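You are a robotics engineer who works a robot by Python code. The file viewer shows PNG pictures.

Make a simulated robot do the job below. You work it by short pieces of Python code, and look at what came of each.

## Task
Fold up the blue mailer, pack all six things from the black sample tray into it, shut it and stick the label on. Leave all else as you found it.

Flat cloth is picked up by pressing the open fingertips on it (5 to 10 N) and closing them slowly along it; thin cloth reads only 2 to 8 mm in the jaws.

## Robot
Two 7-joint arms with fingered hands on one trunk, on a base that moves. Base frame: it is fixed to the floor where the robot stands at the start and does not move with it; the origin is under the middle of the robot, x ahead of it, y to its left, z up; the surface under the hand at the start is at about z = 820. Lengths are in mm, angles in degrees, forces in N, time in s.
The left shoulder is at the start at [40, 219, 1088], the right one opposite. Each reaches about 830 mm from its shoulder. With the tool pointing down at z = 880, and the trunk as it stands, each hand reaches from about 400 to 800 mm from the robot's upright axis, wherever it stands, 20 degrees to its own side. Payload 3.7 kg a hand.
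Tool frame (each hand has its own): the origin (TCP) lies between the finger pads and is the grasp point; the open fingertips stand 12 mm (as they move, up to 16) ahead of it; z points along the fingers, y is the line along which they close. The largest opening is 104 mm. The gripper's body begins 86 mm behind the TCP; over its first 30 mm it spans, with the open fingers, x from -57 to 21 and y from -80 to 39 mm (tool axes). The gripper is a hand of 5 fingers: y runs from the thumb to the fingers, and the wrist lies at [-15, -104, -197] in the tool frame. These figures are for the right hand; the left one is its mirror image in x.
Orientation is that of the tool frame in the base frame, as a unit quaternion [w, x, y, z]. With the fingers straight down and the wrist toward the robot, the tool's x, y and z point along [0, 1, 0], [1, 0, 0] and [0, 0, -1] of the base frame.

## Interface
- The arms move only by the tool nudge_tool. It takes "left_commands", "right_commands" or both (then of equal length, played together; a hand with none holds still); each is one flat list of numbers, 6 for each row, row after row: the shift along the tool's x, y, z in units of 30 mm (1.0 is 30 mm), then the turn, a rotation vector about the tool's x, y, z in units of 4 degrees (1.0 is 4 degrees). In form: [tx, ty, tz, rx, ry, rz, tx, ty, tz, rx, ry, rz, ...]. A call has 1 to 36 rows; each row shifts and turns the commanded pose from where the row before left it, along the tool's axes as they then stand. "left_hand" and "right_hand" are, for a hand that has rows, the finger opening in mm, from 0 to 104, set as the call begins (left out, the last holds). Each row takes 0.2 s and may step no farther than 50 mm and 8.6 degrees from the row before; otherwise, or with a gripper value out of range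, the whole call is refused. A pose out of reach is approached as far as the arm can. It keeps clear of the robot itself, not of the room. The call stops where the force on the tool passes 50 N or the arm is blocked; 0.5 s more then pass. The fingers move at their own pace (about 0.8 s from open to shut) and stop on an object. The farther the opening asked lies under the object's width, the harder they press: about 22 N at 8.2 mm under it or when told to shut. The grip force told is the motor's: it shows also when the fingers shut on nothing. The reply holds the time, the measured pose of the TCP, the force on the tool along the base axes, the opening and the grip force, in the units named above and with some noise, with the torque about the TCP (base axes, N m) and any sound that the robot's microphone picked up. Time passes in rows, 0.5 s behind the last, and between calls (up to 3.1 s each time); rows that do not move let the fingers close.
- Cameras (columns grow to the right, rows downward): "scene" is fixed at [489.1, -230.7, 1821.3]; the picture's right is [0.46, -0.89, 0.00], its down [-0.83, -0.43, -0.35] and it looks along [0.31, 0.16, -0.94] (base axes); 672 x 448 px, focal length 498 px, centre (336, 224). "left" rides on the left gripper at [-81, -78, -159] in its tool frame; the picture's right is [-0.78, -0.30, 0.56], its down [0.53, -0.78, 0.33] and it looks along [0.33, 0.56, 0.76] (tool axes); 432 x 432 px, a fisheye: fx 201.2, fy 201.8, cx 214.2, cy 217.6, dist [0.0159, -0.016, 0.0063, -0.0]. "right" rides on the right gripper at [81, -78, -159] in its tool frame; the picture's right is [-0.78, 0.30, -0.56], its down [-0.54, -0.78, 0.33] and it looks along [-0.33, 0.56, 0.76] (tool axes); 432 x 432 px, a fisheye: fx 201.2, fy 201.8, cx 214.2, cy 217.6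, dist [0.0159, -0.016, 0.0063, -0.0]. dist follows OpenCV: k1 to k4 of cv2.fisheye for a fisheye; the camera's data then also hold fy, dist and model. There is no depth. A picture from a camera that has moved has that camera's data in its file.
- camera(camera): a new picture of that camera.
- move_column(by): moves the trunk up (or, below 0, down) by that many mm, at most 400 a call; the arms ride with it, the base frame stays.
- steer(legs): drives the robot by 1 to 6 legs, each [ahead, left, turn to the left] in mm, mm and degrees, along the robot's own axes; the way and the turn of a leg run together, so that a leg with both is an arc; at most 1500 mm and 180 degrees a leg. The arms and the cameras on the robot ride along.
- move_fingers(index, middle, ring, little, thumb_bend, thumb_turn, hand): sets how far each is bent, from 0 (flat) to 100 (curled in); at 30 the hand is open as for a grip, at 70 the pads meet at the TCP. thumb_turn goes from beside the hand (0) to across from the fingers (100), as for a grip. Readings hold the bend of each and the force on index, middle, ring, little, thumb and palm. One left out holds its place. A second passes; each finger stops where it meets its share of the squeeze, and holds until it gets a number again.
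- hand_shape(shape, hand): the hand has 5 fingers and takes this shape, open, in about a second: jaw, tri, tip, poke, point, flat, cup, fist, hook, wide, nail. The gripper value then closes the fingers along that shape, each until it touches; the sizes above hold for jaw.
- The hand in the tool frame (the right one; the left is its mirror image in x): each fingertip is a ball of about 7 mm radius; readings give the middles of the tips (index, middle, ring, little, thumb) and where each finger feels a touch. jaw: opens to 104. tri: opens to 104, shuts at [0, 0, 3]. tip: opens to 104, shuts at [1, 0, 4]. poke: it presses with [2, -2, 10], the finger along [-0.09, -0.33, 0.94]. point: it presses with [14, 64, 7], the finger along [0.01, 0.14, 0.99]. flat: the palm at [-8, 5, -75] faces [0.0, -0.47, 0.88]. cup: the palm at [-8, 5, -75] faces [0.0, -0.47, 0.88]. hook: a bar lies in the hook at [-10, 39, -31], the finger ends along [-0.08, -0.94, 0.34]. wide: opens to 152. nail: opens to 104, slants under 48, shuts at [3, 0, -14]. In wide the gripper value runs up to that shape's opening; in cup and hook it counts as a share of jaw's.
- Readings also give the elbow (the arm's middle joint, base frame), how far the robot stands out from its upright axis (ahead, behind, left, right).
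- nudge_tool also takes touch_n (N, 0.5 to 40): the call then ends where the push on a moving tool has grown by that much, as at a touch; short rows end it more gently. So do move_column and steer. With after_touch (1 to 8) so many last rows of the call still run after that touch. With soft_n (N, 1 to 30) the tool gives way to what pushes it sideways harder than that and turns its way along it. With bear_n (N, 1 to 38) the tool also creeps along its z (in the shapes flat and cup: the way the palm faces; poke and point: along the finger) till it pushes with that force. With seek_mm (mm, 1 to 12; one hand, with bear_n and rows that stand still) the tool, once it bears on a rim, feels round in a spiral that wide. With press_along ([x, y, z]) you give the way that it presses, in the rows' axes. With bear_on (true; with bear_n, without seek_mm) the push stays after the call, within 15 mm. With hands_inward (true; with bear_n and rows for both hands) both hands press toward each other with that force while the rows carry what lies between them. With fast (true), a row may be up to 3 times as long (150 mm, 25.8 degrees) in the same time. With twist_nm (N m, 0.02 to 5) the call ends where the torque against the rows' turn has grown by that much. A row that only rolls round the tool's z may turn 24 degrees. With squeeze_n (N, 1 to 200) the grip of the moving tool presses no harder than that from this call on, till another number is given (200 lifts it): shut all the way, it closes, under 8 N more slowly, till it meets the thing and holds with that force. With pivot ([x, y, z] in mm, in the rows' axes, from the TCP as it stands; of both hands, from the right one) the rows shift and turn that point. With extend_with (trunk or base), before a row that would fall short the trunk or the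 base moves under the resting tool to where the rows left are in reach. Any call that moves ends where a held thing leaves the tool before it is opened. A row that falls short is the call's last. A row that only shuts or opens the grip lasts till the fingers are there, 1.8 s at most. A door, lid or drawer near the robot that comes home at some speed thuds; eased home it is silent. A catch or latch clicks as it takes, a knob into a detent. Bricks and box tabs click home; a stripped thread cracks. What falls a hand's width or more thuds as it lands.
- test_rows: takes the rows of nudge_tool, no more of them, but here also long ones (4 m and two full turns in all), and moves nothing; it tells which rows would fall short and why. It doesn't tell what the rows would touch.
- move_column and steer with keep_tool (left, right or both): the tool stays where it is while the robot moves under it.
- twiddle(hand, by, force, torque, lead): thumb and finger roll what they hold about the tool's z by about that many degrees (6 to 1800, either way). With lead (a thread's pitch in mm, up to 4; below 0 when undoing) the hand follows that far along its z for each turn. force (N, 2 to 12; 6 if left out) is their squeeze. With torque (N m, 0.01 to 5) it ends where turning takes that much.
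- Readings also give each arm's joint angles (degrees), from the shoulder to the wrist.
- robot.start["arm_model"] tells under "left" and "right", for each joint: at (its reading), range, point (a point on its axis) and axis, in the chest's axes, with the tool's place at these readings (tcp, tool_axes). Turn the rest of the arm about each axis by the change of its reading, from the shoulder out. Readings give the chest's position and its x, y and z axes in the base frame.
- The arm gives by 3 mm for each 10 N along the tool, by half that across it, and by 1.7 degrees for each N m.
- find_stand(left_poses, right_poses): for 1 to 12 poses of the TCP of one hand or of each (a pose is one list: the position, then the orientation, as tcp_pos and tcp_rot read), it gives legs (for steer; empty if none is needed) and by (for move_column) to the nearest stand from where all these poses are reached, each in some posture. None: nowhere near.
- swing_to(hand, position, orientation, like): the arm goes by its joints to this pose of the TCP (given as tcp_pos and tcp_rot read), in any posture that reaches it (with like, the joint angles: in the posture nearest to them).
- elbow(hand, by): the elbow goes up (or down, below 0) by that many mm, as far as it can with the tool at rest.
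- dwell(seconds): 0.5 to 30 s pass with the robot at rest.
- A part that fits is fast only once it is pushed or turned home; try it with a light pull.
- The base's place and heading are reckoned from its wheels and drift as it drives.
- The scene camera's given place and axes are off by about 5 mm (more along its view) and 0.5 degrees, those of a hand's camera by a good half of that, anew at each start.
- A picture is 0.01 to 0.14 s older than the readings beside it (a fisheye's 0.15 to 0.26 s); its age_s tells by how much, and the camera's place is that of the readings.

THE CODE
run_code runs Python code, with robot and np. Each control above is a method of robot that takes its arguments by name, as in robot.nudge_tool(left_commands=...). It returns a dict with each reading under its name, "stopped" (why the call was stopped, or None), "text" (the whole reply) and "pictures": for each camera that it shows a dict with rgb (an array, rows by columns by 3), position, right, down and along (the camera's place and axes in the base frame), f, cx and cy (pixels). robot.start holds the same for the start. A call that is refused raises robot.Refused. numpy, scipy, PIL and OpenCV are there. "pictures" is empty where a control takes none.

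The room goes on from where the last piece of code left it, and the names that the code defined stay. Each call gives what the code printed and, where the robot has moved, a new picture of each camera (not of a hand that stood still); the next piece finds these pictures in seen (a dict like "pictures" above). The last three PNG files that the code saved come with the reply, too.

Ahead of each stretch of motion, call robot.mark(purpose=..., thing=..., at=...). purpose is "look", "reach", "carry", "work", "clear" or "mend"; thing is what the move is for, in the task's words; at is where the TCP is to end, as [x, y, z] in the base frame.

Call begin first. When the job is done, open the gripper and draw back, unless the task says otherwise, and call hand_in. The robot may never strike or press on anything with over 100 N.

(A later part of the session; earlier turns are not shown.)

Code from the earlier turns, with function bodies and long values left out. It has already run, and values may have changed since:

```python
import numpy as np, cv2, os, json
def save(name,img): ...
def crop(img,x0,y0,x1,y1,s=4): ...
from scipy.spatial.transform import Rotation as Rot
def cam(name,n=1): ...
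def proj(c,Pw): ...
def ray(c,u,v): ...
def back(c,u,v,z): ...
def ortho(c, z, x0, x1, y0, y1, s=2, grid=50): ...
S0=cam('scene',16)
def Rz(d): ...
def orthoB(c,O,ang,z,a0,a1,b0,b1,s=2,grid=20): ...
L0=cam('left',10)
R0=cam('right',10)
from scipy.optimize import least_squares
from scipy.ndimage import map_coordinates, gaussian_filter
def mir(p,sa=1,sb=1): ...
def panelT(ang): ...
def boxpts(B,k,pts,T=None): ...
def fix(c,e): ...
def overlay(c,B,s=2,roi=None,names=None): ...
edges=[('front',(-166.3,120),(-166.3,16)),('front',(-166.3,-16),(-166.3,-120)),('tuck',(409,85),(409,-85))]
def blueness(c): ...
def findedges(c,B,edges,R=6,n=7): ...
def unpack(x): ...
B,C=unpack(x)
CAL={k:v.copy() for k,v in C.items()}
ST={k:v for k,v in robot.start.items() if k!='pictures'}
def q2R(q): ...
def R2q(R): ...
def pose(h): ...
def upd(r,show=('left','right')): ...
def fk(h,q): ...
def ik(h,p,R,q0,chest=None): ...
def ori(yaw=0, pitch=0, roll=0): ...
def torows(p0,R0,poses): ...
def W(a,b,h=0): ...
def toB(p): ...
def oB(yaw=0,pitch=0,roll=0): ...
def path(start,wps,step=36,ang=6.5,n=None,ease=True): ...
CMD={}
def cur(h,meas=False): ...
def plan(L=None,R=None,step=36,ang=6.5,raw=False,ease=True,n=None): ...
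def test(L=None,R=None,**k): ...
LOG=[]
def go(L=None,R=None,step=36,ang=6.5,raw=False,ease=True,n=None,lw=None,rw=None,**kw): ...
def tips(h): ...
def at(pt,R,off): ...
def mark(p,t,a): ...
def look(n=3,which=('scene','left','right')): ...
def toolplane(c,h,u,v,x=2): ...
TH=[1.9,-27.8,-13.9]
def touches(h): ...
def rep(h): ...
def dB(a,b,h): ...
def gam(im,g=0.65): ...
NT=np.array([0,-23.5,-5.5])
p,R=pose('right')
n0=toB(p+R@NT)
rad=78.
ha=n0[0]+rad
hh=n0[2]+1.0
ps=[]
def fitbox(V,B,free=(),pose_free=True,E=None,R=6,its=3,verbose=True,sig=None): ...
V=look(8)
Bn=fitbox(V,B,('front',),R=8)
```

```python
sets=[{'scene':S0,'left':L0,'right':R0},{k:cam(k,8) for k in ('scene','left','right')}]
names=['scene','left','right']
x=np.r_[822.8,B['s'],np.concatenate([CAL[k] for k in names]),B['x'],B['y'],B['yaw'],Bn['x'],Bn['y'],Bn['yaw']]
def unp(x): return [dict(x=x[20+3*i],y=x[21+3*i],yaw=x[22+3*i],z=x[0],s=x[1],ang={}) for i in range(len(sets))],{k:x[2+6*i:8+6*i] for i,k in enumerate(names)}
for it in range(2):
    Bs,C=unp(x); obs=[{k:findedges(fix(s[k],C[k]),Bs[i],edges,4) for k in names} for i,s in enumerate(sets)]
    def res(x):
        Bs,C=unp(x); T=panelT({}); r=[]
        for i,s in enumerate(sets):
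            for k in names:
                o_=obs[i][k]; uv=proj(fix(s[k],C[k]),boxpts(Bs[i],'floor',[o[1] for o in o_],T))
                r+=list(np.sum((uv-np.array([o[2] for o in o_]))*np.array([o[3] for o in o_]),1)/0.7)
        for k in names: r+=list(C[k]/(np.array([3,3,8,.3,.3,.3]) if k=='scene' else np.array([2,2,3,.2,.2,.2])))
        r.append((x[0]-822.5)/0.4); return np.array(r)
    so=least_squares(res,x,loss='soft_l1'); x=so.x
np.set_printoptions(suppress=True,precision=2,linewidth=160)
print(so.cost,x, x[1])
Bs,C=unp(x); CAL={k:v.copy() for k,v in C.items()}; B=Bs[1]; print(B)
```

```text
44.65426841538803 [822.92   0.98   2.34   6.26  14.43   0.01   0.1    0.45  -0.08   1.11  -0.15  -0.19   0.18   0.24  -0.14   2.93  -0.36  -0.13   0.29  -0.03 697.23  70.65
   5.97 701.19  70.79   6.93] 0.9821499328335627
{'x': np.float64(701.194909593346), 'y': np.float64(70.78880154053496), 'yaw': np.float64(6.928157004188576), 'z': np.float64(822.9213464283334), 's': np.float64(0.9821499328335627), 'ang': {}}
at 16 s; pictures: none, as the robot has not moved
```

```python
mark('mend','hold down the blue mailer',pose('left')[0])
r=robot.nudge_tool(left_commands=[0]*6*3,bear_n=22,bear_on=True); upd(r,('left',)); LOG.append(r); touches('left')
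Rr=oB(0,0); tgt=at(W(-176,-40,13),Rr,TH)
mark('mend','front wall of the blue mailer',tgt[0])
r=upd(robot.move_fingers(index=85,hand='right'),('right',)); print(ST['right_fingertips'])
r=go(R=[tgt],step=20)
r=go(R=[at(W(-176,-40,0),Rr,TH)],step=2,ease=False,touch_n=2); rep('right')
```

```text
t 17.2 stopped: None | left joints allow a turn about the tool's z of: [20.0, -100.0]
  left pos [691.7, 141.1, 836.2] F [-1.0, 1.0, 22.5] M [0.14, 0.32, -0.03] w 11.7 ff [0.0, 0.0, 0.0, 0.0, 21.9, 0.1] gf 0.2
   left_touch: [-, -, -, -, [-3.4, -16.8, 11.4]]
    finger 4 box [-15.3  78.9   0.9]
t 19.2 stopped: None | 
  right pos [589.5, 0.5, 869.3] F [0.8, 0.2, -0.1] M [-0.03, -0.03, 0.01] w 2.1 ff [0.0, 0.1, 0.0, 0.1, 0.0, 0.0] gf 0.0
[[4.0, -13.2, -24.1], [-9.1, -4.2, -47.6], [-24.3, -7.3, -55.1], [-37.3, -8.0, -62.0], [0.7, -28.2, -15.3]]
t 20.5 stopped: None | right joints allow a turn about the tool's z of: [90.0, -40.0]
  right pos [561.8, 12.8, 822.7] F [0.1, 0.5, 0.5] M [0.02, 0.0, -0.02] w 1.4 ff [0.0, 0.0, 0.0, 0.0, 0.0, 0.0] gf 0.1
   right rows 4 box [-145.4  -40.8   -0.2] err [2.7 1.5 0.7] 0.1
t 22.4 stopped: stopped in row 7 (right hand): the force on the tool changed by as much as was asked; the commanded pose now lies on the row's line, as far along as the tool got | right joints allow a turn about the tool's z of: [90.0, -40.0] / stopped in row 7 (right hand): the force on the tool changed by as much as was asked; the commanded pose now lies on the row's line, as far along as the tool got
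  right pos [559.8, 11.8, 814.3] F [0.4, 0.4, 0.2] M [-0.02, 0.02, 0.02] w 1.4 ff [0.0, 0.0, 0.0, 0.0, 0.0, 0.0] gf 0.0
   right rows 7 box [-147.5  -41.5   -8.6] err [0.7 0.5 5.3] 0.1
  tips [[-163.4, -36.7, 17.4], [-175.7, -40.7, 6.7]] tool [4.8, -15.9, -26.0] [0.7, -28.2, -15.3]
at 22 s; pictures: scene, right
```

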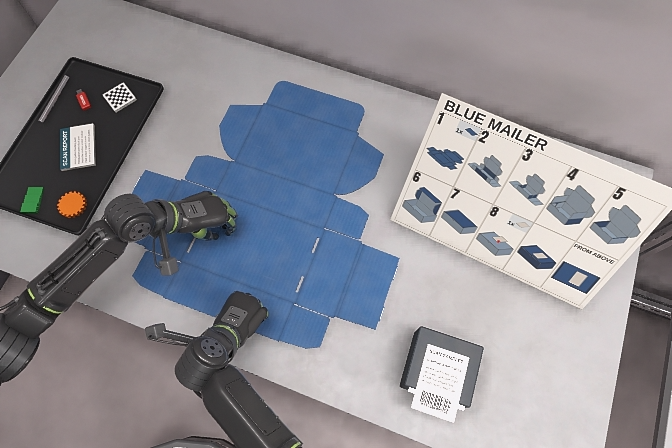

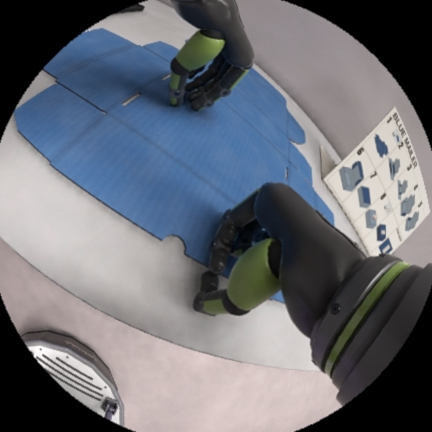

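```python
p,R=pose('right')
mark('work','front wall of the blue mailer',p+dB(15,0,0))
r=go(R=[(p,R)]*2+[(p+dB(1.5*i,0,0),R) for i in range(1,11)]+[(p+dB(15,0,0),R)]*2,raw=True,bear_n=4)
rep('right'); print(ST['left_wrist_force'])
V=look(6)
Bn=fitbox(V,B,('front',)); 
save('a.png',gam(overlay(V['right'],Bn,7,(130,200,290,340))))
```

```text
t 25.7 stopped: None | right joints allow a turn about the tool's z of: [80.0, -40.0]
  right pos [571.6, 12.4, 814.2] F [-8.7, -4.1, 4.6] M [-0.02, 0.06, 0.03] w 3.4 ff [0.0, 0.1, 0.1, 0.0, 17.8, 0.0] gf 8.9
   right rows 14 box [-135.7  -42.3   -8.7] err [-3.1 -1.2 -0.1] 0.2
  tips [[-151.6, -37.6, 17.3], [-164.7, -40.8, 5.9]] tool [4.8, -15.9, -26.0] [1.6, -29.0, -14.6]
   right_touch: [-, -, -, -, [-0.5, -25.1, -7.7]]
    finger 4 box [-160.8  -42.9   -1. ]
[2.4, 3.0, 19.2]
{'scene': 116, 'left': 81, 'right': 65} cost 43.7 [702.35  71.08   7.52  -4.51]
at 26 s; pictures: scene, right, a.png
```

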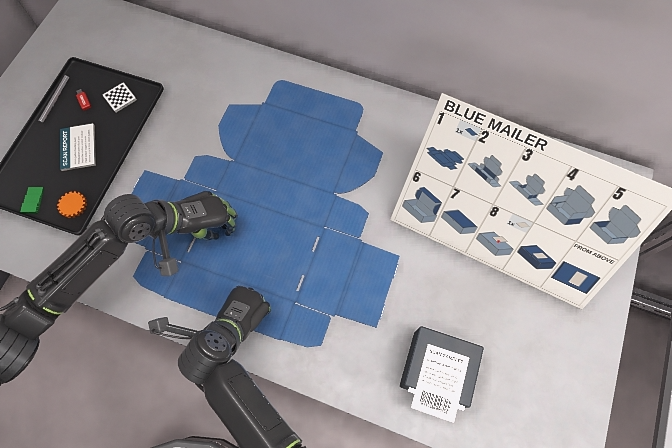

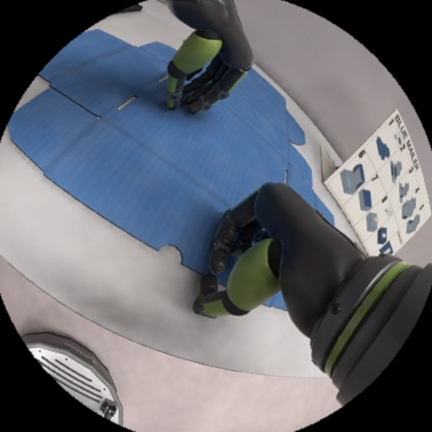

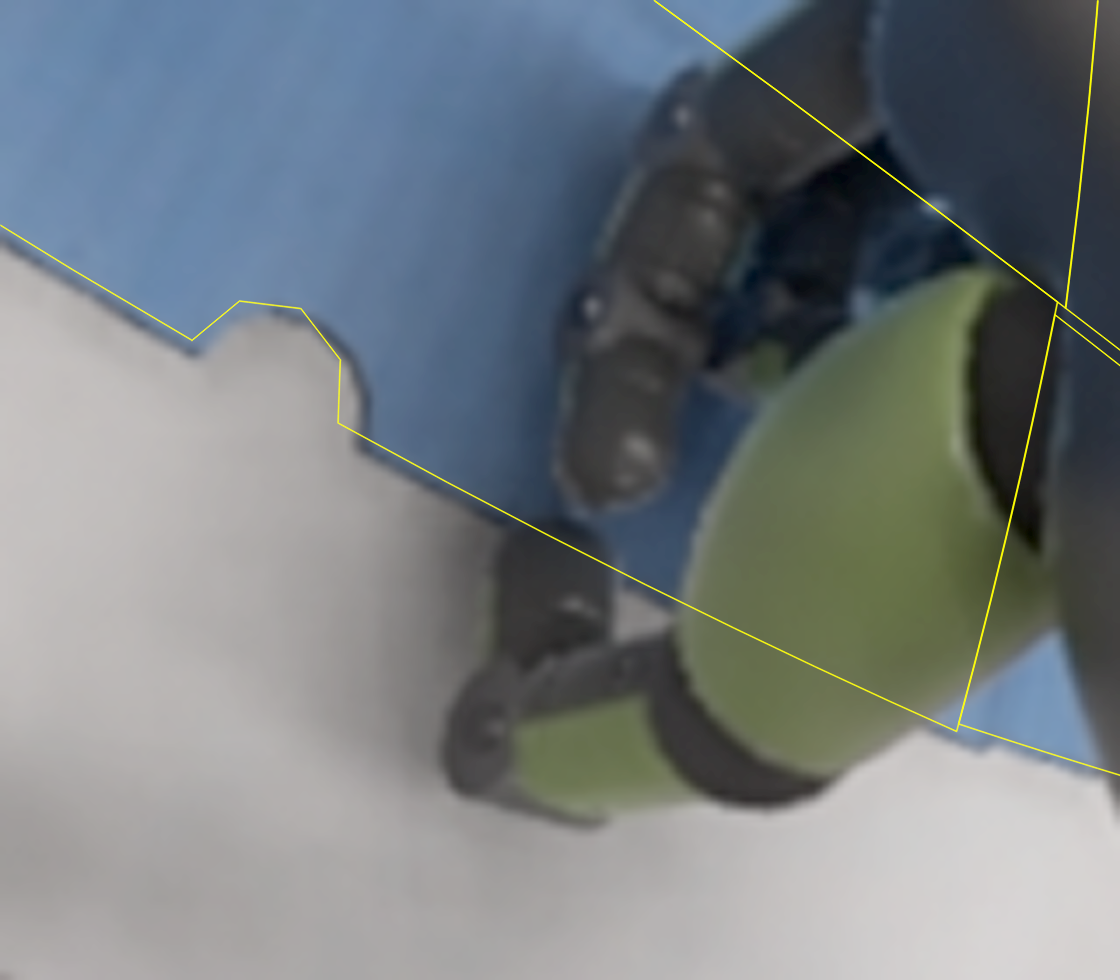

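```python
B=fitbox(V,B,())
def about(pR,pt,axis,deg,rot=1.0,off=None):
    p,R=pR; ax=np.array(axis,float); Q=Rot.from_rotvec(ax*np.radians(deg)).as_matrix(); Qr=Rot.from_rotvec(ax*np.radians(deg*rot)).as_matrix()
    off=np.zeros(3) if off is None else np.array(off,float); c=p+R@off
    return at(pt+Q@(c-pt),Qr@R,off)
p0=pose('right'); hp=W(-83.8,0,-1); ax=dB(0,1,0)
ps=[]
for th in [1,3,6,9,12,16,20,24,28]:
    q=about(p0,hp,ax,th,0.85,NT); ps.append((q[0]+np.array([0,0,min(th,3)*0.4]),q[1]))
mark('work','front wall of the blue mailer',ps[-1][0])
r=go(R=ps,raw=True,bear_n=6,press_along=[0,1,0])
rep('right'); print(ST['left_wrist_force'])
V=look(4)
Bt=dict(B); Bt['ang']={'front':28}
save('a.png',np.hstack([overlay(V['left'],Bt,2),overlay(V['right'],Bt,2)]))
```

```text
{'scene': 116, 'left': 82, 'right': 65} cost 57.1 [702.62  70.91   7.54]
t 28.0 stopped: None | right joints allow a turn about the tool's z of: [40.0, -30.0]
  right pos [575.3, 14.0, 838.3] F [-4.7, -2.8, -2.7] M [0.01, -0.14, 0.06] w 3.6 ff [0.0, 0.1, 0.0, 0.0, 13.9, 0.0] gf 7.6
   right rows 9 box [-133.7  -39.7   15.4] err [-0.1  1.1 -4.6] 0.4
  tips [[-137.8, -34.8, 45.6], [-154.6, -39.5, 40.5]] tool [4.8, -15.9, -26.0] [0.0, -29.2, -14.7]
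   right_touch: [-, -, -, -, [0.9, -25.7, -6.7]]
    finger 4 box [-154.6  -38.6   31.8]
[2.2, 3.0, 22.5]
at 28 s; pictures: scene, right, a.png
```

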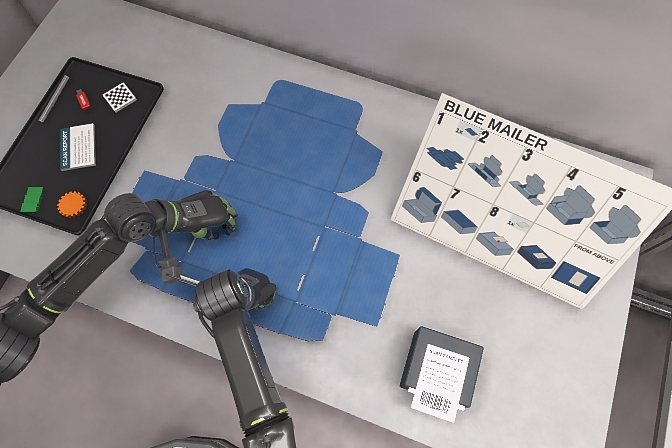

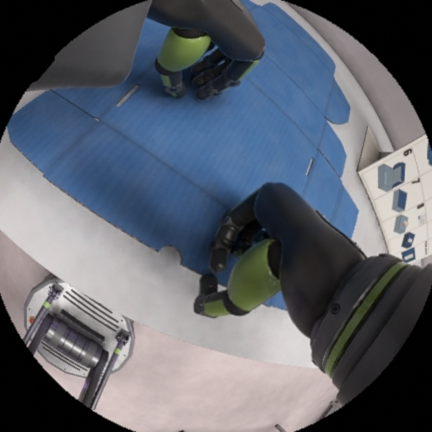

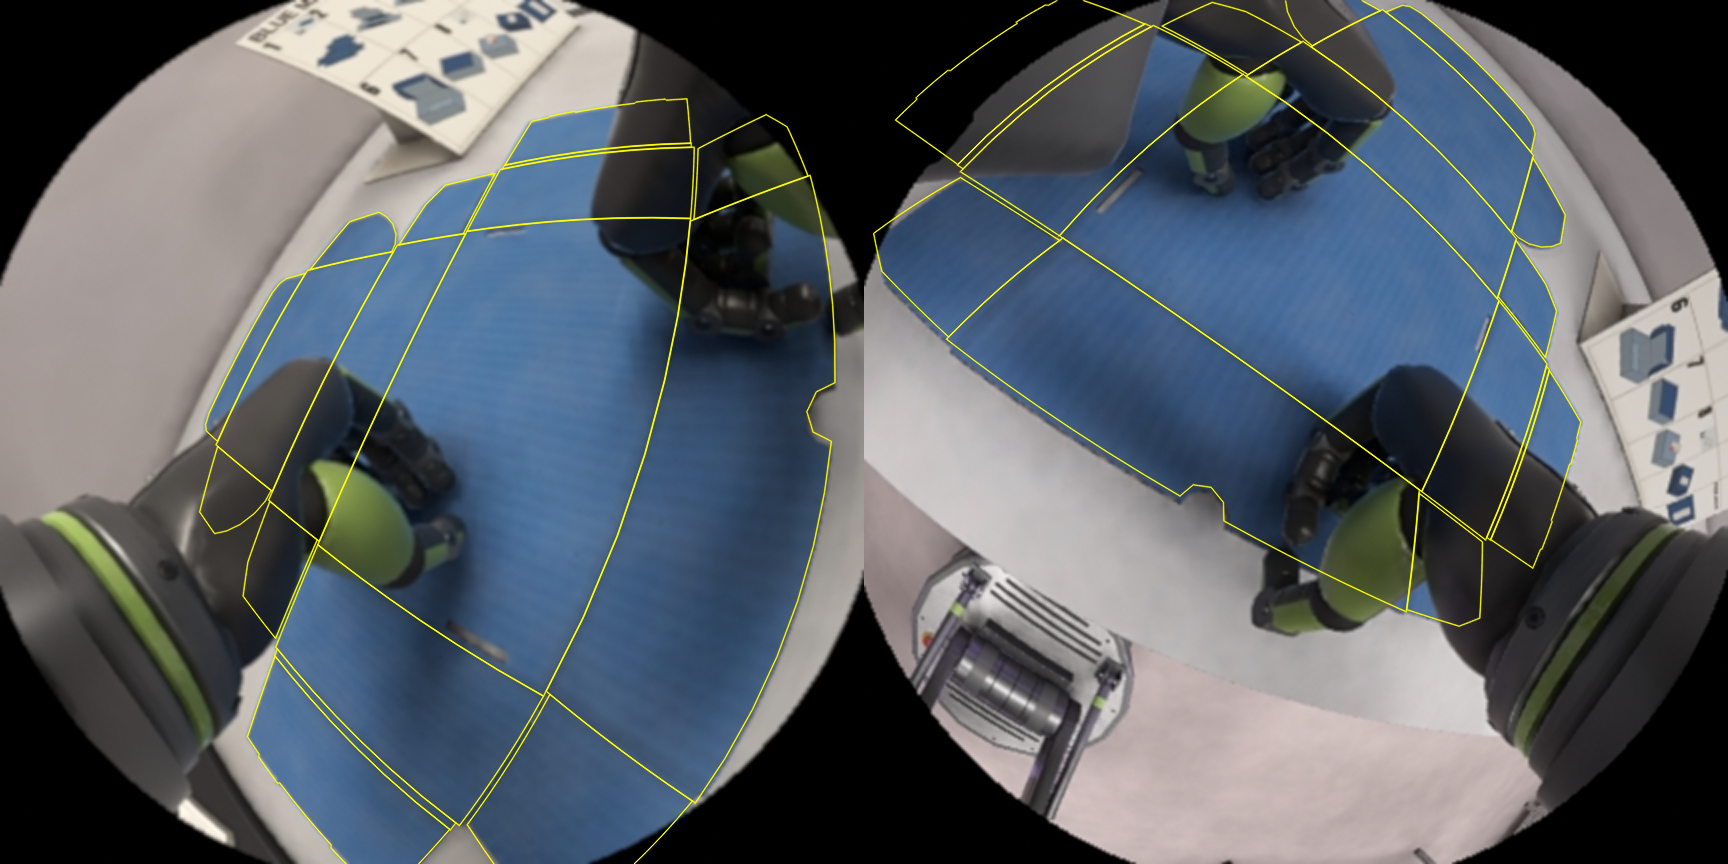

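```python
B=fitbox(V,Bt,('front',)); th0=B['ang']['front']
CP=np.array([0.9,-25.7,-6.7]); p,R=pose('right'); c0=toB(p+R@CP); print(c0)
ha,hh=-83.8,-1.
r0=np.hypot(c0[0]-ha,c0[2]-hh); t0=np.degrees(np.arctan2(c0[2]-hh,ha-c0[0])); print(r0,t0)
def arcF(th,rad,b): t=np.radians(th); return W(ha-rad*np.cos(t),b,hh+rad*np.sin(t))
CMD.pop('right',None)
ps=[at(arcF(t0+(66-t0)*u,r0-1.0*min(1,u*3),c0[1]),oB(0,-23.5+38*u),CP) for u in np.linspace(0.1,1,10)]
mark('work','front wall of the blue mailer',ps[-1][0])
r=go(R=ps,raw=True)
rep('right'); print(ST['left_wrist_force'])
V=look(4)
Bt=dict(B); Bt['ang']={'front':66}
save('a.png',np.hstack([overlay(V['left'],Bt,2),overlay(V['right'],Bt,2)]))
```

```text
{'scene': 114, 'left': 72, 'right': 55} cost 20.9 [703.43  70.85   7.78  23.79]
[-155.52  -37.8    31.79]
78.8618997214395 24.567212270011854
t 30.3 stopped: None | right joints allow a turn about the tool's z of: [90.0, -40.0]
  right pos [620.9, 20.8, 893.7] F [-3.1, -0.9, -1.6] M [-0.01, -0.03, 0.03] w 3.4 ff [0.0, 0.1, 0.0, 0.0, 3.6, 0.0] gf 2.0
   right rows 10 box [-88.6 -38.4  70.8] err [0.3 0.3 0.7] 0.5
  tips [[-110.3, -33.4, 92.0], [-120.7, -37.0, 76.7]] tool [4.8, -15.9, -26.0] [1.2, -29.7, -13.7]
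   right_touch: [-, -, -, -, [-2.0, -23.9, -4.9]]
    finger 4 box [-112.9  -40.3   69.6]
[2.5, 1.8, 22.2]
at 30 s; pictures: scene, right, a.png
```

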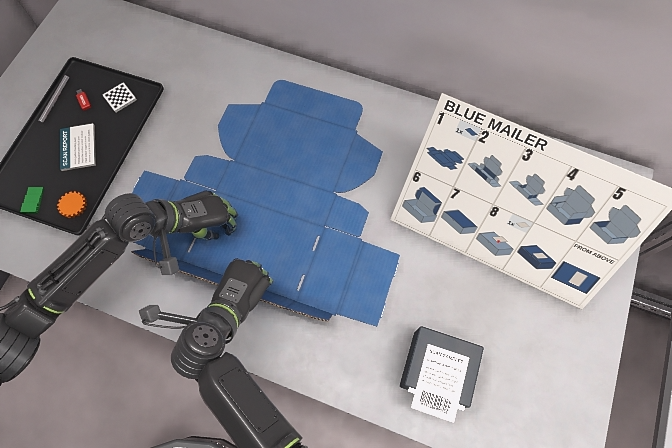

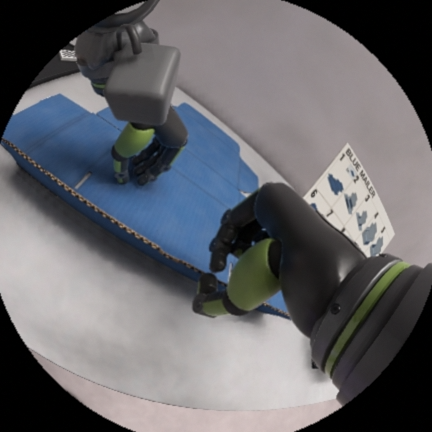

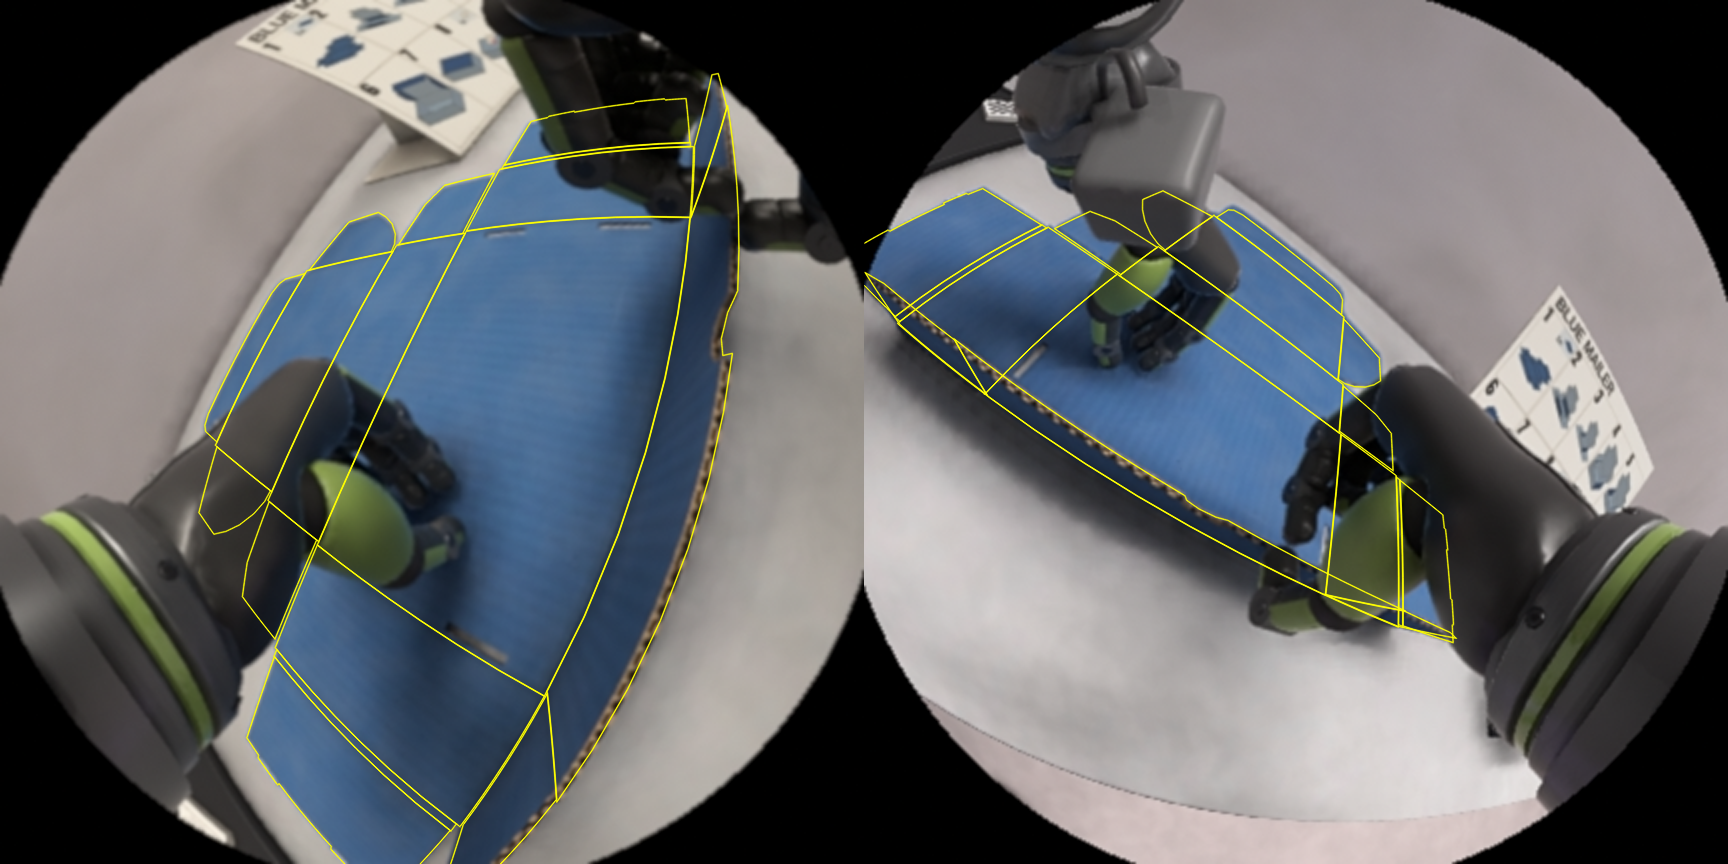

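```python
CP=np.array([-1,-22.5,-6.5]); p,R=pose('right'); c0=toB(p+R@CP); print(c0)
r0=np.hypot(c0[0]-ha,c0[2]-hh); t0=np.degrees(np.arctan2(c0[2]-hh,ha-c0[0])); print(r0,t0)
ps=[at(arcF(t0+(110-t0)*u,r0+(68-r0)*min(1,u*1.6),c0[1]),oB(22*u,14.5+6*u),CP) for u in np.linspace(0.1,1,9)]
mark('work','front wall of the blue mailer',ps[-1][0])
r=go(R=ps,raw=True,rw=44)
rep('right'); print(ST['left_wrist_force'])
V=look(4)
Bt=dict(B); Bt['ang']={'front':112}
save('a.png',np.hstack([overlay(V['left'],Bt,2),overlay(V['right'],Bt,2)]))
```

```text
[-111.97  -39.25   71.52]
77.80113915575565 68.77479059290374
t 32.5 stopped: None | right joints allow a turn about the tool's z of: [100.0, -10.0]
  right pos [668.1, 35.0, 890.6] F [-3.8, -0.4, 0.1] M [0.0, 0.06, -0.08] w 44.5 ff [0.1, 0.0, 0.0, 0.1, 3.7, 0.1] gf 0.1
   right rows 9 box [-39.9 -30.7  67.7] err [-0.4 -1.2  3. ] 0.5
  tips [[-19.3, -21.7, 91.1], [-71.5, -41.0, 71.4]] tool [0.7, 29.2, -14.2] [2.1, -29.8, -15.0]
   right_touch: [-, -, -, -, [-0.8, -24.6, -7.8]]
    finger 4 box [-63.5 -41.   66.5]
[1.5, 2.2, 22.3]
at 33 s; pictures: scene, right, a.png
```

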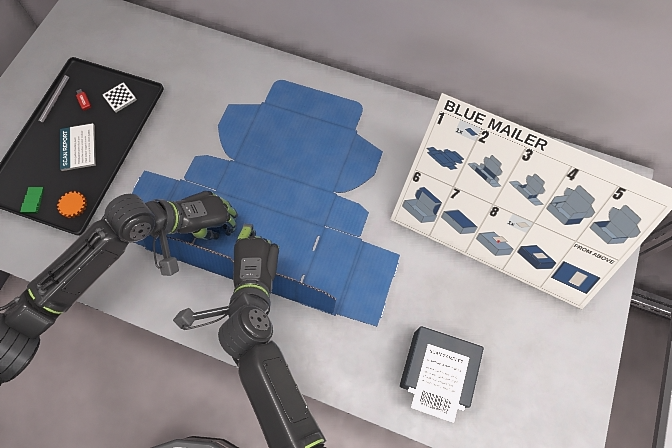

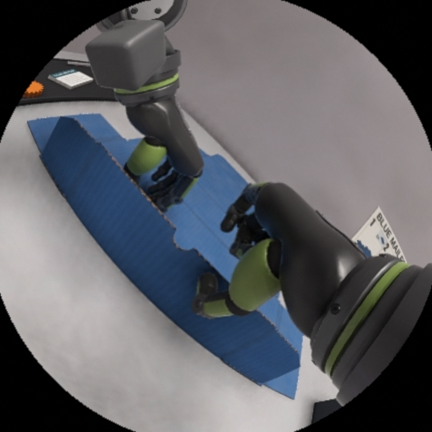

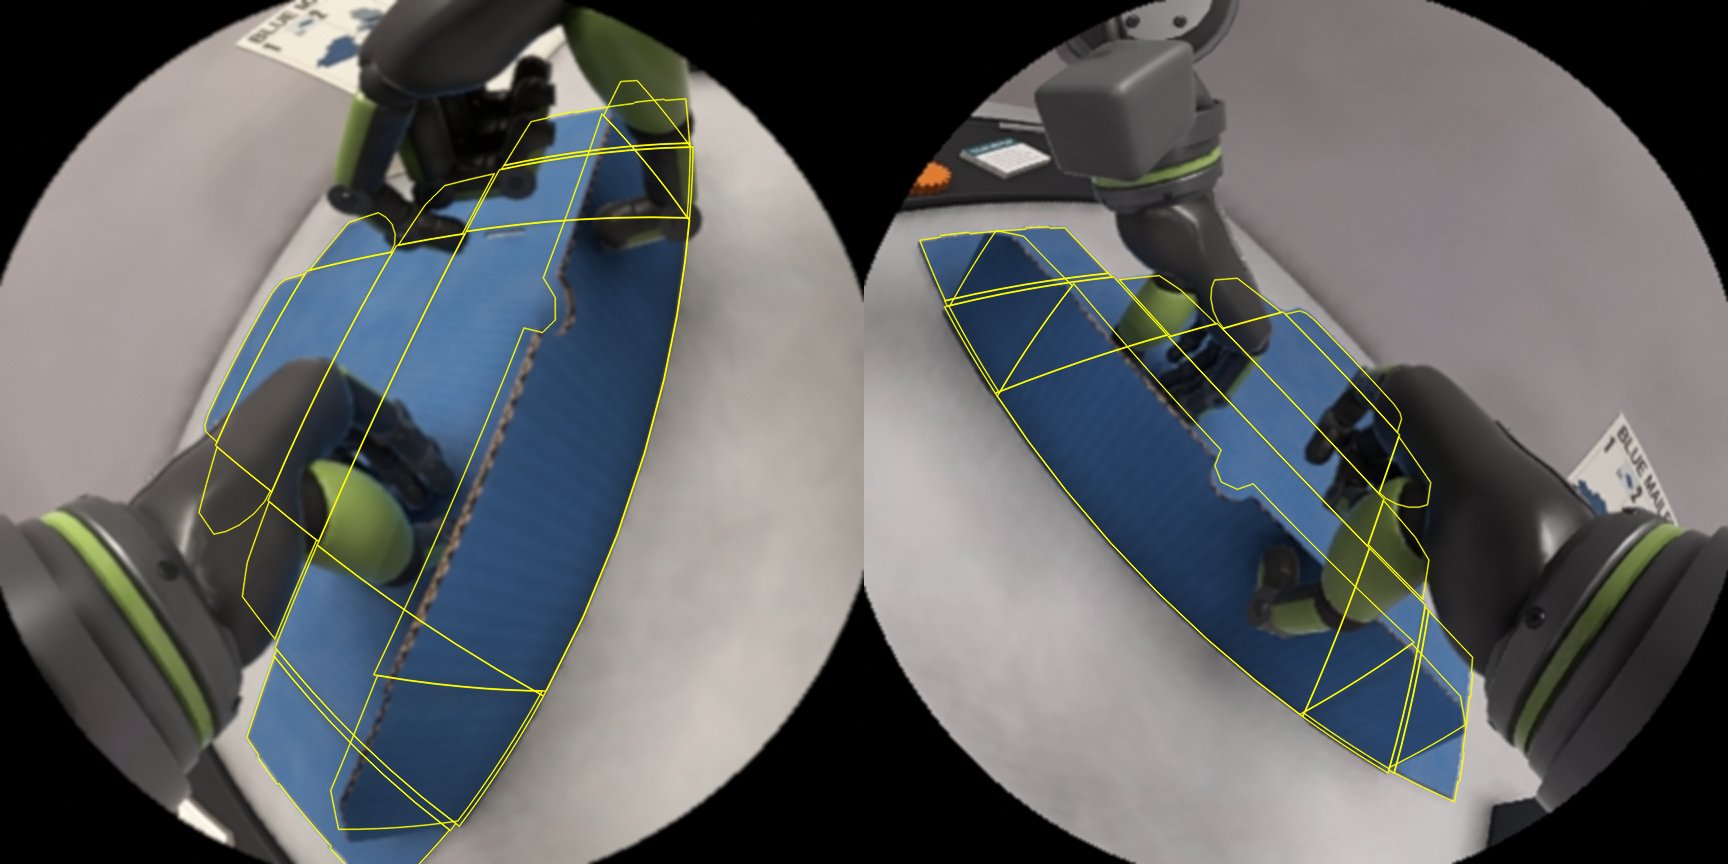

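```python
ps=[at(arcF(t,68,c0[1]),oB(22,20.5),CP) for t in (105,98,92,89)]
r=go(R=ps,raw=True)
rep('right'); 
V=look(4)
Bt=dict(B); Bt['ang']={'front':90}
save('a.png',np.hstack([overlay(V['left'],Bt,2),overlay(V['right'],Bt,2)]))
```

```text
t 33.8 stopped: None | right joints allow a turn about the tool's z of: [110.0, -20.0]
  right pos [644.6, 31.9, 893.6] F [-2.1, 0.9, -0.1] M [0.0, 0.03, -0.06] w 44.9 ff [0.1, 0.0, 0.0, 0.0, 1.8, 0.1] gf 0.0
   right rows 4 box [-63.6 -30.6  70.7] err [ 0.3 -1.   1.9] 0.5
  tips [[-43.0, -21.7, 94.2], [-94.6, -43.2, 74.3]] tool [0.7, 29.2, -14.2] [-0.3, -30.1, -15.1]
   right_touch: [-, -, -, -, [-2.8, -24.9, -6.0]]
    finger 4 box [-86.2 -42.6  67.6]
at 34 s; pictures: scene, right, a.png
```

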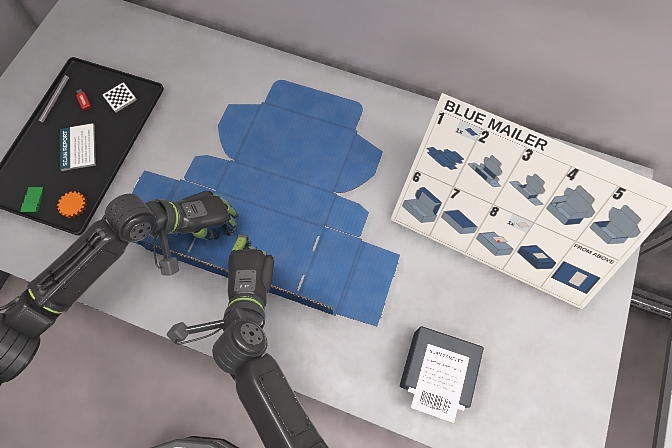

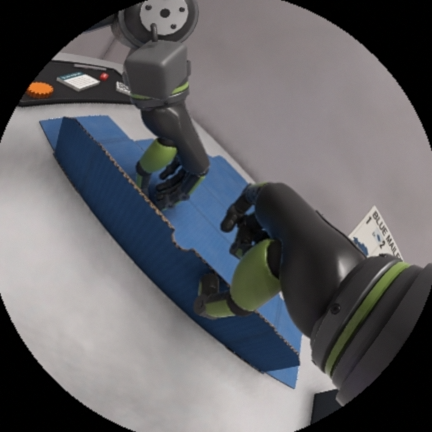

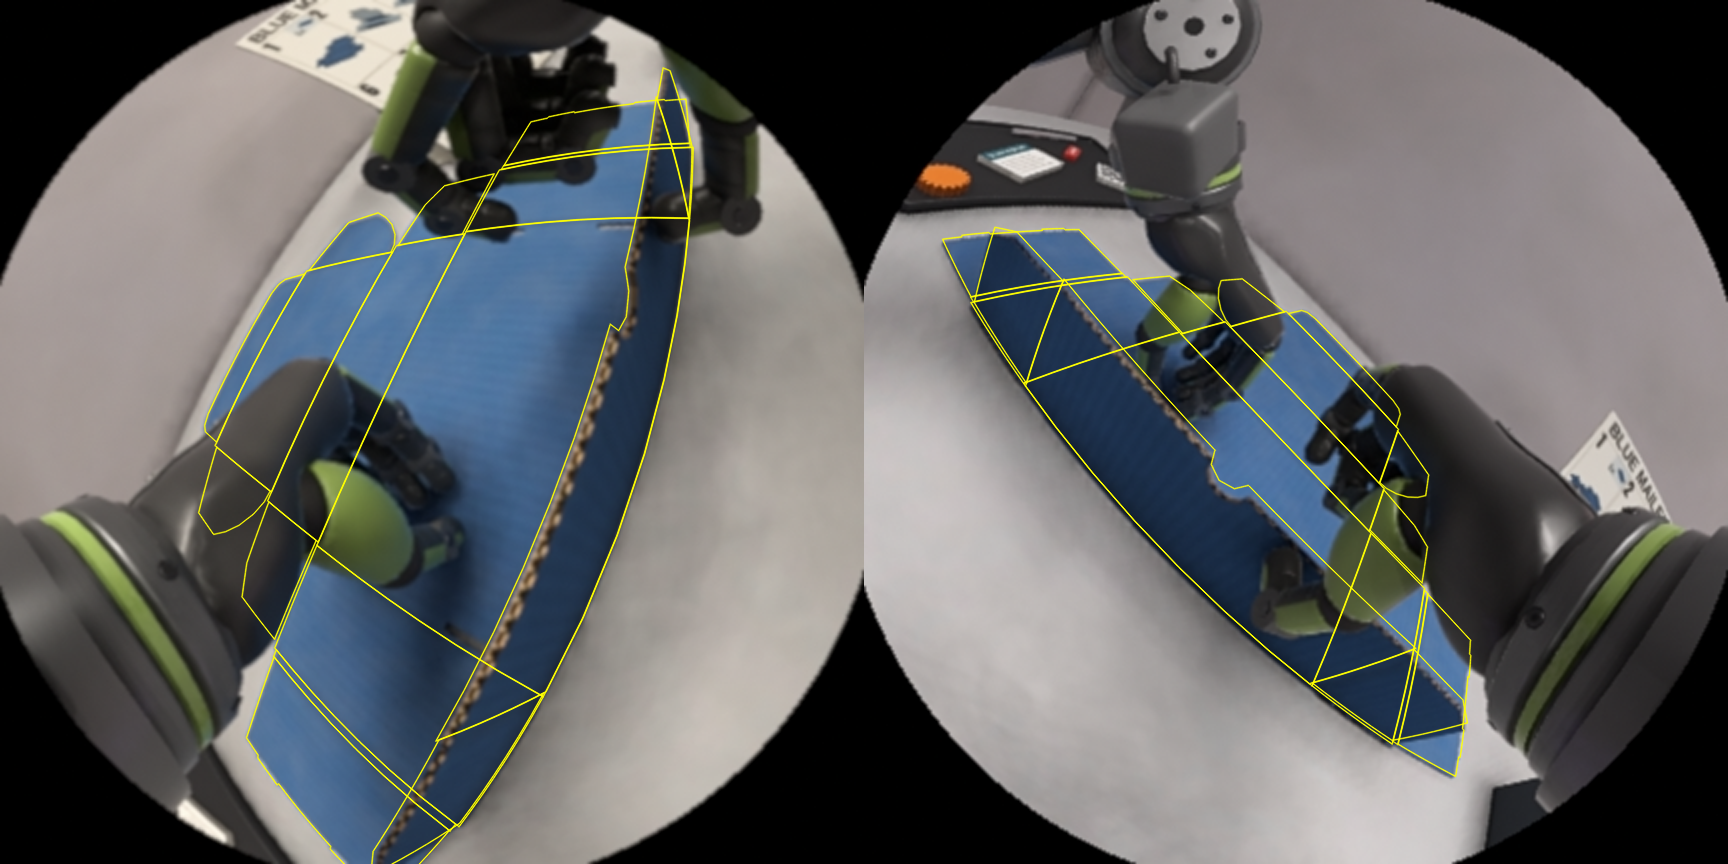

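```python
r=go(R=[at(arcF(t,68,c0[1]),oB(22,17),CP) for t in (83,74,66,63)],raw=True); rep('right')
V=look(4); 
CMD.pop('left',None); p,R=pose('left'); Rl=oB(-55,-3)
mark('reach','hold down the blue mailer',W(32,68,12))
print(test(L=[(p+[0,0,14],R),(W(20,68,28),oB(-50,0)),(W(32,68,18),Rl)],step=14)['stopped'])
r=go(L=[(p+[0,0,14],R),(W(20,68,28),oB(-50,0)),(W(32,68,18),Rl)],step=14,lw=30)
r=go(L=[(W(32,68,2),Rl)],step=2.5,ease=False,touch_n=3); rep('left')
r=robot.nudge_tool(left_commands=[0]*6*3,bear_n=15,bear_on=True); upd(r,('left',)); LOG.append(r); touches('left'); CMD.pop('left',None)
V=look(6)
Bt=dict(B); Bt['ang']={'front':71}
save('a.png',np.hstack([overlay(V['left'],Bt,2),overlay(V['right'],Bt,2)]))
```

```text
t 35.0 stopped: None | right joints allow a turn about the tool's z of: [120.0, -20.0]
  right pos [616.0, 27.2, 885.2] F [-0.4, 1.3, 0.3] M [0.0, 0.0, 0.03] w 44.2 ff [0.0, 0.1, 0.0, 0.1, 0.5, 0.0] gf 0.0
   right rows 4 box [-92.5 -31.4  62.3] err [ 1.  -1.7  2.3] 0.3
  tips [[-70.6, -21.9, 84.3], [-123.7, -43.1, 67.6]] tool [0.7, 29.2, -14.2] [0.8, -30.3, -14.7]
   right_touch: [-, -, -, -, [-0.8, -23.4, -16.1]]
    finger 4 box [-117.3  -42.2   71. ]
5 rows: left hand would fall short: row 4, 5 (row 4: the arm is stretched; short by 8.0 mm and 3.0 degrees; no clear posture reaches the last pose from here; it does with the base 100.0 mm ahead and 0.0 to the left; it does with the tool turned by [20.0, -22.0, -2.0] degrees about the base axes; with extend_with the robot looks for a place from which the rows are in reach)
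left fingertips at the last pose, as now bent (base frame): [[728.0, 129.0, 820.0], [741.0, 140.0, 820.0], [754.0, 151.0, 824.0], [765.0, 159.0, 836.0], [714.0, 152.0, 822.0]]
None
t 36.5 stopped: None | left hand out of reach, approached as far as the arm can: row 4 (row 4: joint 4 at its end (1 is at the shoulder); short by 8.0 mm and 2.0 degrees) / left joints allow a turn about the tool's z of: [0.0, 0.0]
  left pos [714.8, 140.3, 832.9] F [-1.4, 1.7, 4.5] M [-0.04, -0.03, -0.02] w 26.9 ff [2.3, 1.6, 0.1, 0.0, 0.0, 0.1] gf 0.0
   left rows 5 box [20.7 67.3 10. ] err [-11.1  -2.3  -8. ] 4.4
t 37.7 stopped: stopped in row 4 (left hand): the force on the tool changed by as much as was asked; the commanded pose now lies on the row's line, as far along as the tool got | left joints allow a turn about the tool's z of: [0.0, 0.0] / stopped in row 4 (left hand): the force on the tool changed by as much as was asked; the commanded pose now lies on the row's line, as far along as the tool got
  left pos [715.6, 140.6, 836.5] F [-0.4, 0.7, 1.4] M [-0.06, -0.05, -0.01] w 30.5 ff [1.3, 0.9, 0.0, 0.1, 0.1, 0.1] gf 0.1
   left rows 6 box [21.5 67.5 13.6] err [-10.3  -2.   11.6] 4.0
  tips [[31.9, 44.2, 8.0], [7.6, 84.9, 11.3]] tool [-6.3, 24.8, 5.2] [-0.1, -22.3, 2.6]
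   left_touch: [[-9.6, 27.2, 13.2], [7.0, 23.2, 14.2], -, -, -]
    finger 0 box [30.8 40.4 -0.1]
    finger 1 box [41.3 53.8 -0.9]
t 38.8 stopped: None | left joints allow a turn about the tool's z of: [0.0, 0.0]
  left pos [716.6, 139.5, 834.9] F [3.1, 0.0, 13.4] M [-0.24, -0.12, 0.03] w 32.5 ff [11.3, 0.1, 0.0, 0.0, 2.0, 0.0] gf 0.1
   left_touch: [[-10.3, 23.6, 12.2], -, -, -, [-3.1, -26.7, 11.7]]
    finger 0 box [29.  41.4 -0.4]
    finger 4 box [ 3.4 85.3  0.3]
at 39 s; pictures: scene, right, left, a.png
```

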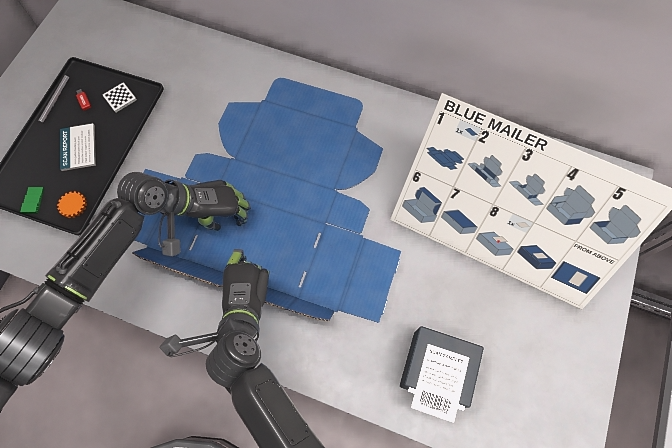

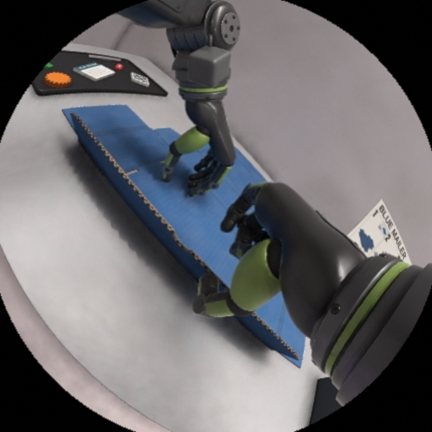

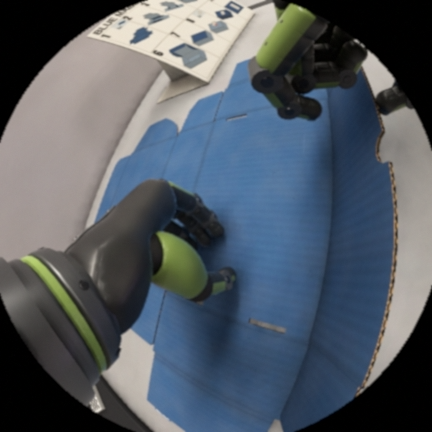

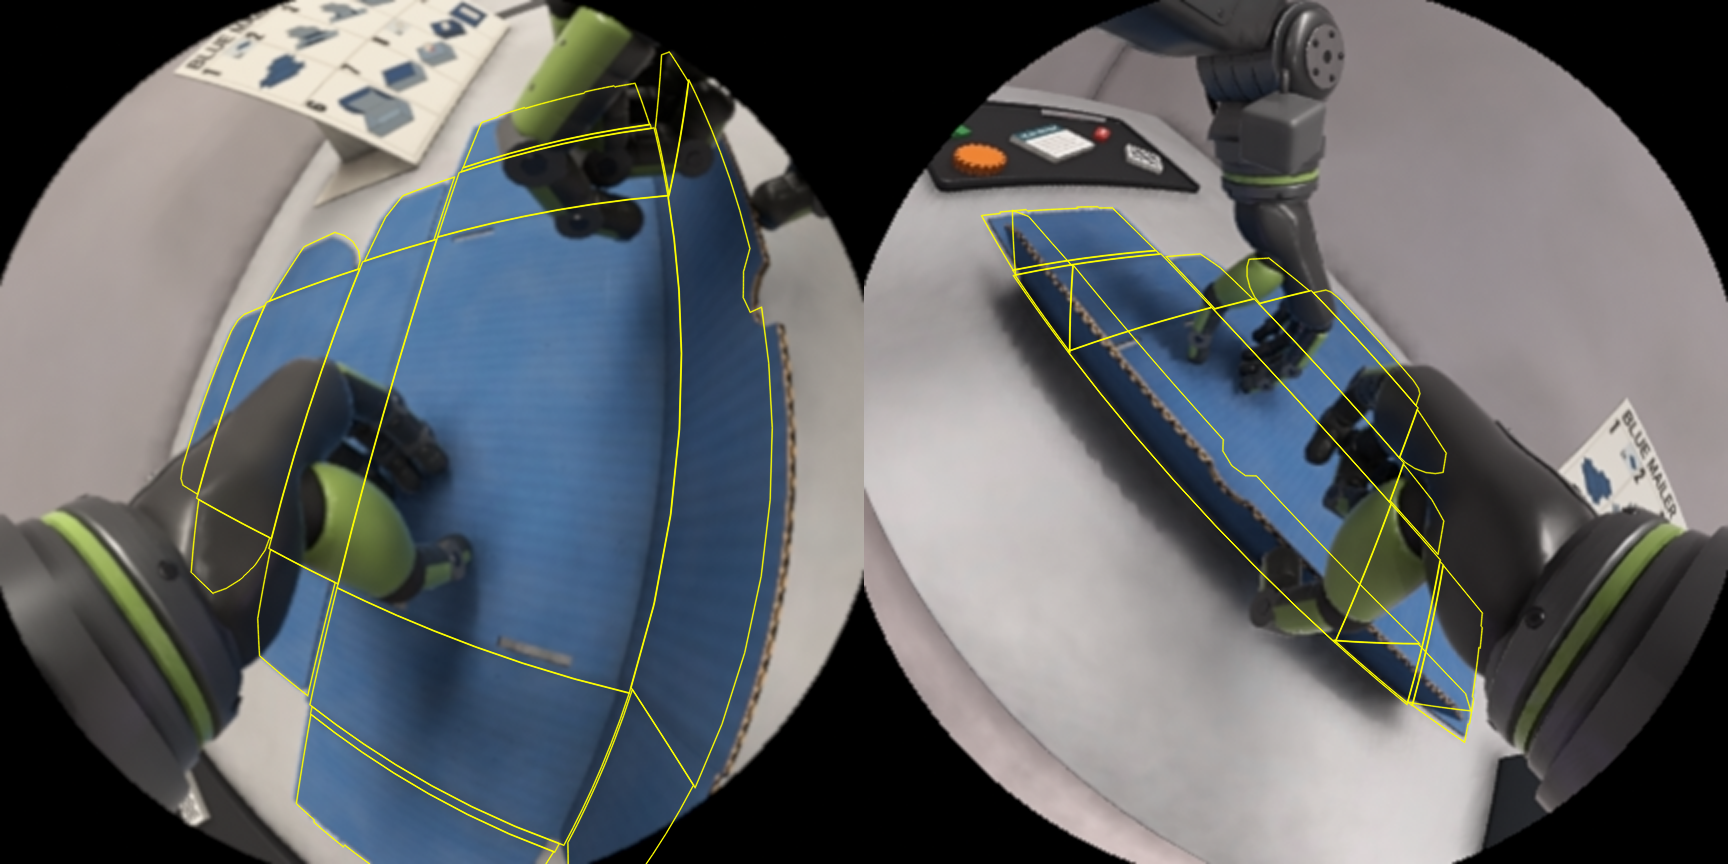

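```python
def findbrown(c,B,E,R=8,n=9):
    bl=blueness(c); out=[]; T=panelT(B['ang']); Bm=dict(B); Bm['z']=B['z']-1.5
    f=c['rgb'].astype(np.float32); br=f[...,0]-f[...,2]
    for k,p,q in E:
        for t in np.linspace(0,1,n):
            m=np.array(p)*(1-t)+np.array(q)*t; d=(np.array(q)-np.array(p)); d=d/np.linalg.norm(d)
            uv=proj(c,boxpts(Bm,k,[m,m+d],T)); tn=uv[1]-uv[0]; tn/=np.linalg.norm(tn); nr=np.array([-tn[1],tn[0]])
            if not(8<uv[0,0]<bl.shape[1]-8 and 8<uv[0,1]<bl.shape[0]-8): continue
            ss=np.arange(-R-3,R+3.01,.5); pr=np.mean([map_coordinates(br,(uv[0]+tn*o+ss[:,None]*nr)[:,::-1].T,order=1) for o in range(-3,4)],0)
            sc=pr[6:-6]-np.maximum(pr[:-12],pr[12:]); i=np.argmax(sc)
            if sc[i]<7 or pr[i+6]<-30: continue
            w=np.clip(sc-sc[i]*.3,0,None); w[np.abs(np.arange(len(w))-i)>4]=0
            out.append((k,m,uv[0]+nr*(w@ss[6:-6])/w.sum(),nr))
    return out
def fitang(V,B,E,free,R=8,pose_free=False,its=3,n=9):
    def mk(x):
        Bq=dict(B); Bq['ang']=dict(B['ang'])
        for i,k in enumerate(free): Bq['ang'][k]=float(x[i])
        if pose_free: Bq['x'],Bq['y'],Bq['yaw']=x[-3:]
        return Bq
    x0=np.array([B['ang'].get(k,0) for k in free]+([B['x'],B['y'],B['yaw']] if pose_free else []),float); x=x0.copy()
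    for it in range(its):
        obs={k:findbrown(c,mk(x),E,R if it==0 else max(4,R//2),n) for k,c in V.items()}
        def res(x):
            Bq=mk(x); Bq['z']-=1.5; T=panelT(Bq['ang']); r=[]
            for k,c in V.items():
                for o in obs[k]: r.append((proj(c,boxpts(Bq,o[0],[o[1]],T))[0]-o[2])@o[3]/0.8)
            return np.r_[r,(x-x0)/30]
        so=least_squares(res,x,loss='cauchy'); x=so.x
    print({k:len(v) for k,v in obs.items()},'cost',round(so.cost,1),dict(zip(list(free)+['x','y','yaw'],np.round(x,1).tolist())))
    return mk(x)
EF=[('front',(-166.3,120),(-166.3,16)),('front',(-166.3,-16),(-166.3,-120))]
flatE=[e for e in edges if not (e[0]=='front' or e[0].startswith('earF'))]
B=fitbox(V,B,(),E=flatE); B['ang']={'front':60}
for k in V: fitang({k:V[k]},B,EF,['front'])
B=fitang(V,B,EF,['front'])
save('a.png',np.hstack([overlay(V['left'],B,2),overlay(V['right'],B,2)]))
print(np.round([toB(t) for t in tips('left')],1),toB(tips('right')[4]))
```

```text
{'scene': 87, 'left': 55, 'right': 30} cost 40.7 [709.37  70.83   8.29]
{'scene': 11} cost 0.1 {'front': 60.2}
{'left': 11} cost 0.5 {'front': 61.1}
{'right': 15} cost 3.0 {'front': 60.4}
{'scene': 11, 'left': 11, 'right': 15} cost 8.2 {'front': 60.7}
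[[26.1 45.2  8.3]
 [39.7 55.3  8.8]
 [53.6 65.8 12.1]
 [65.4 72.5 24.3]
 [ 3.3 84.5  9.4]] [-129.97  -40.68   67.16]
at 39 s; pictures: a.png
```

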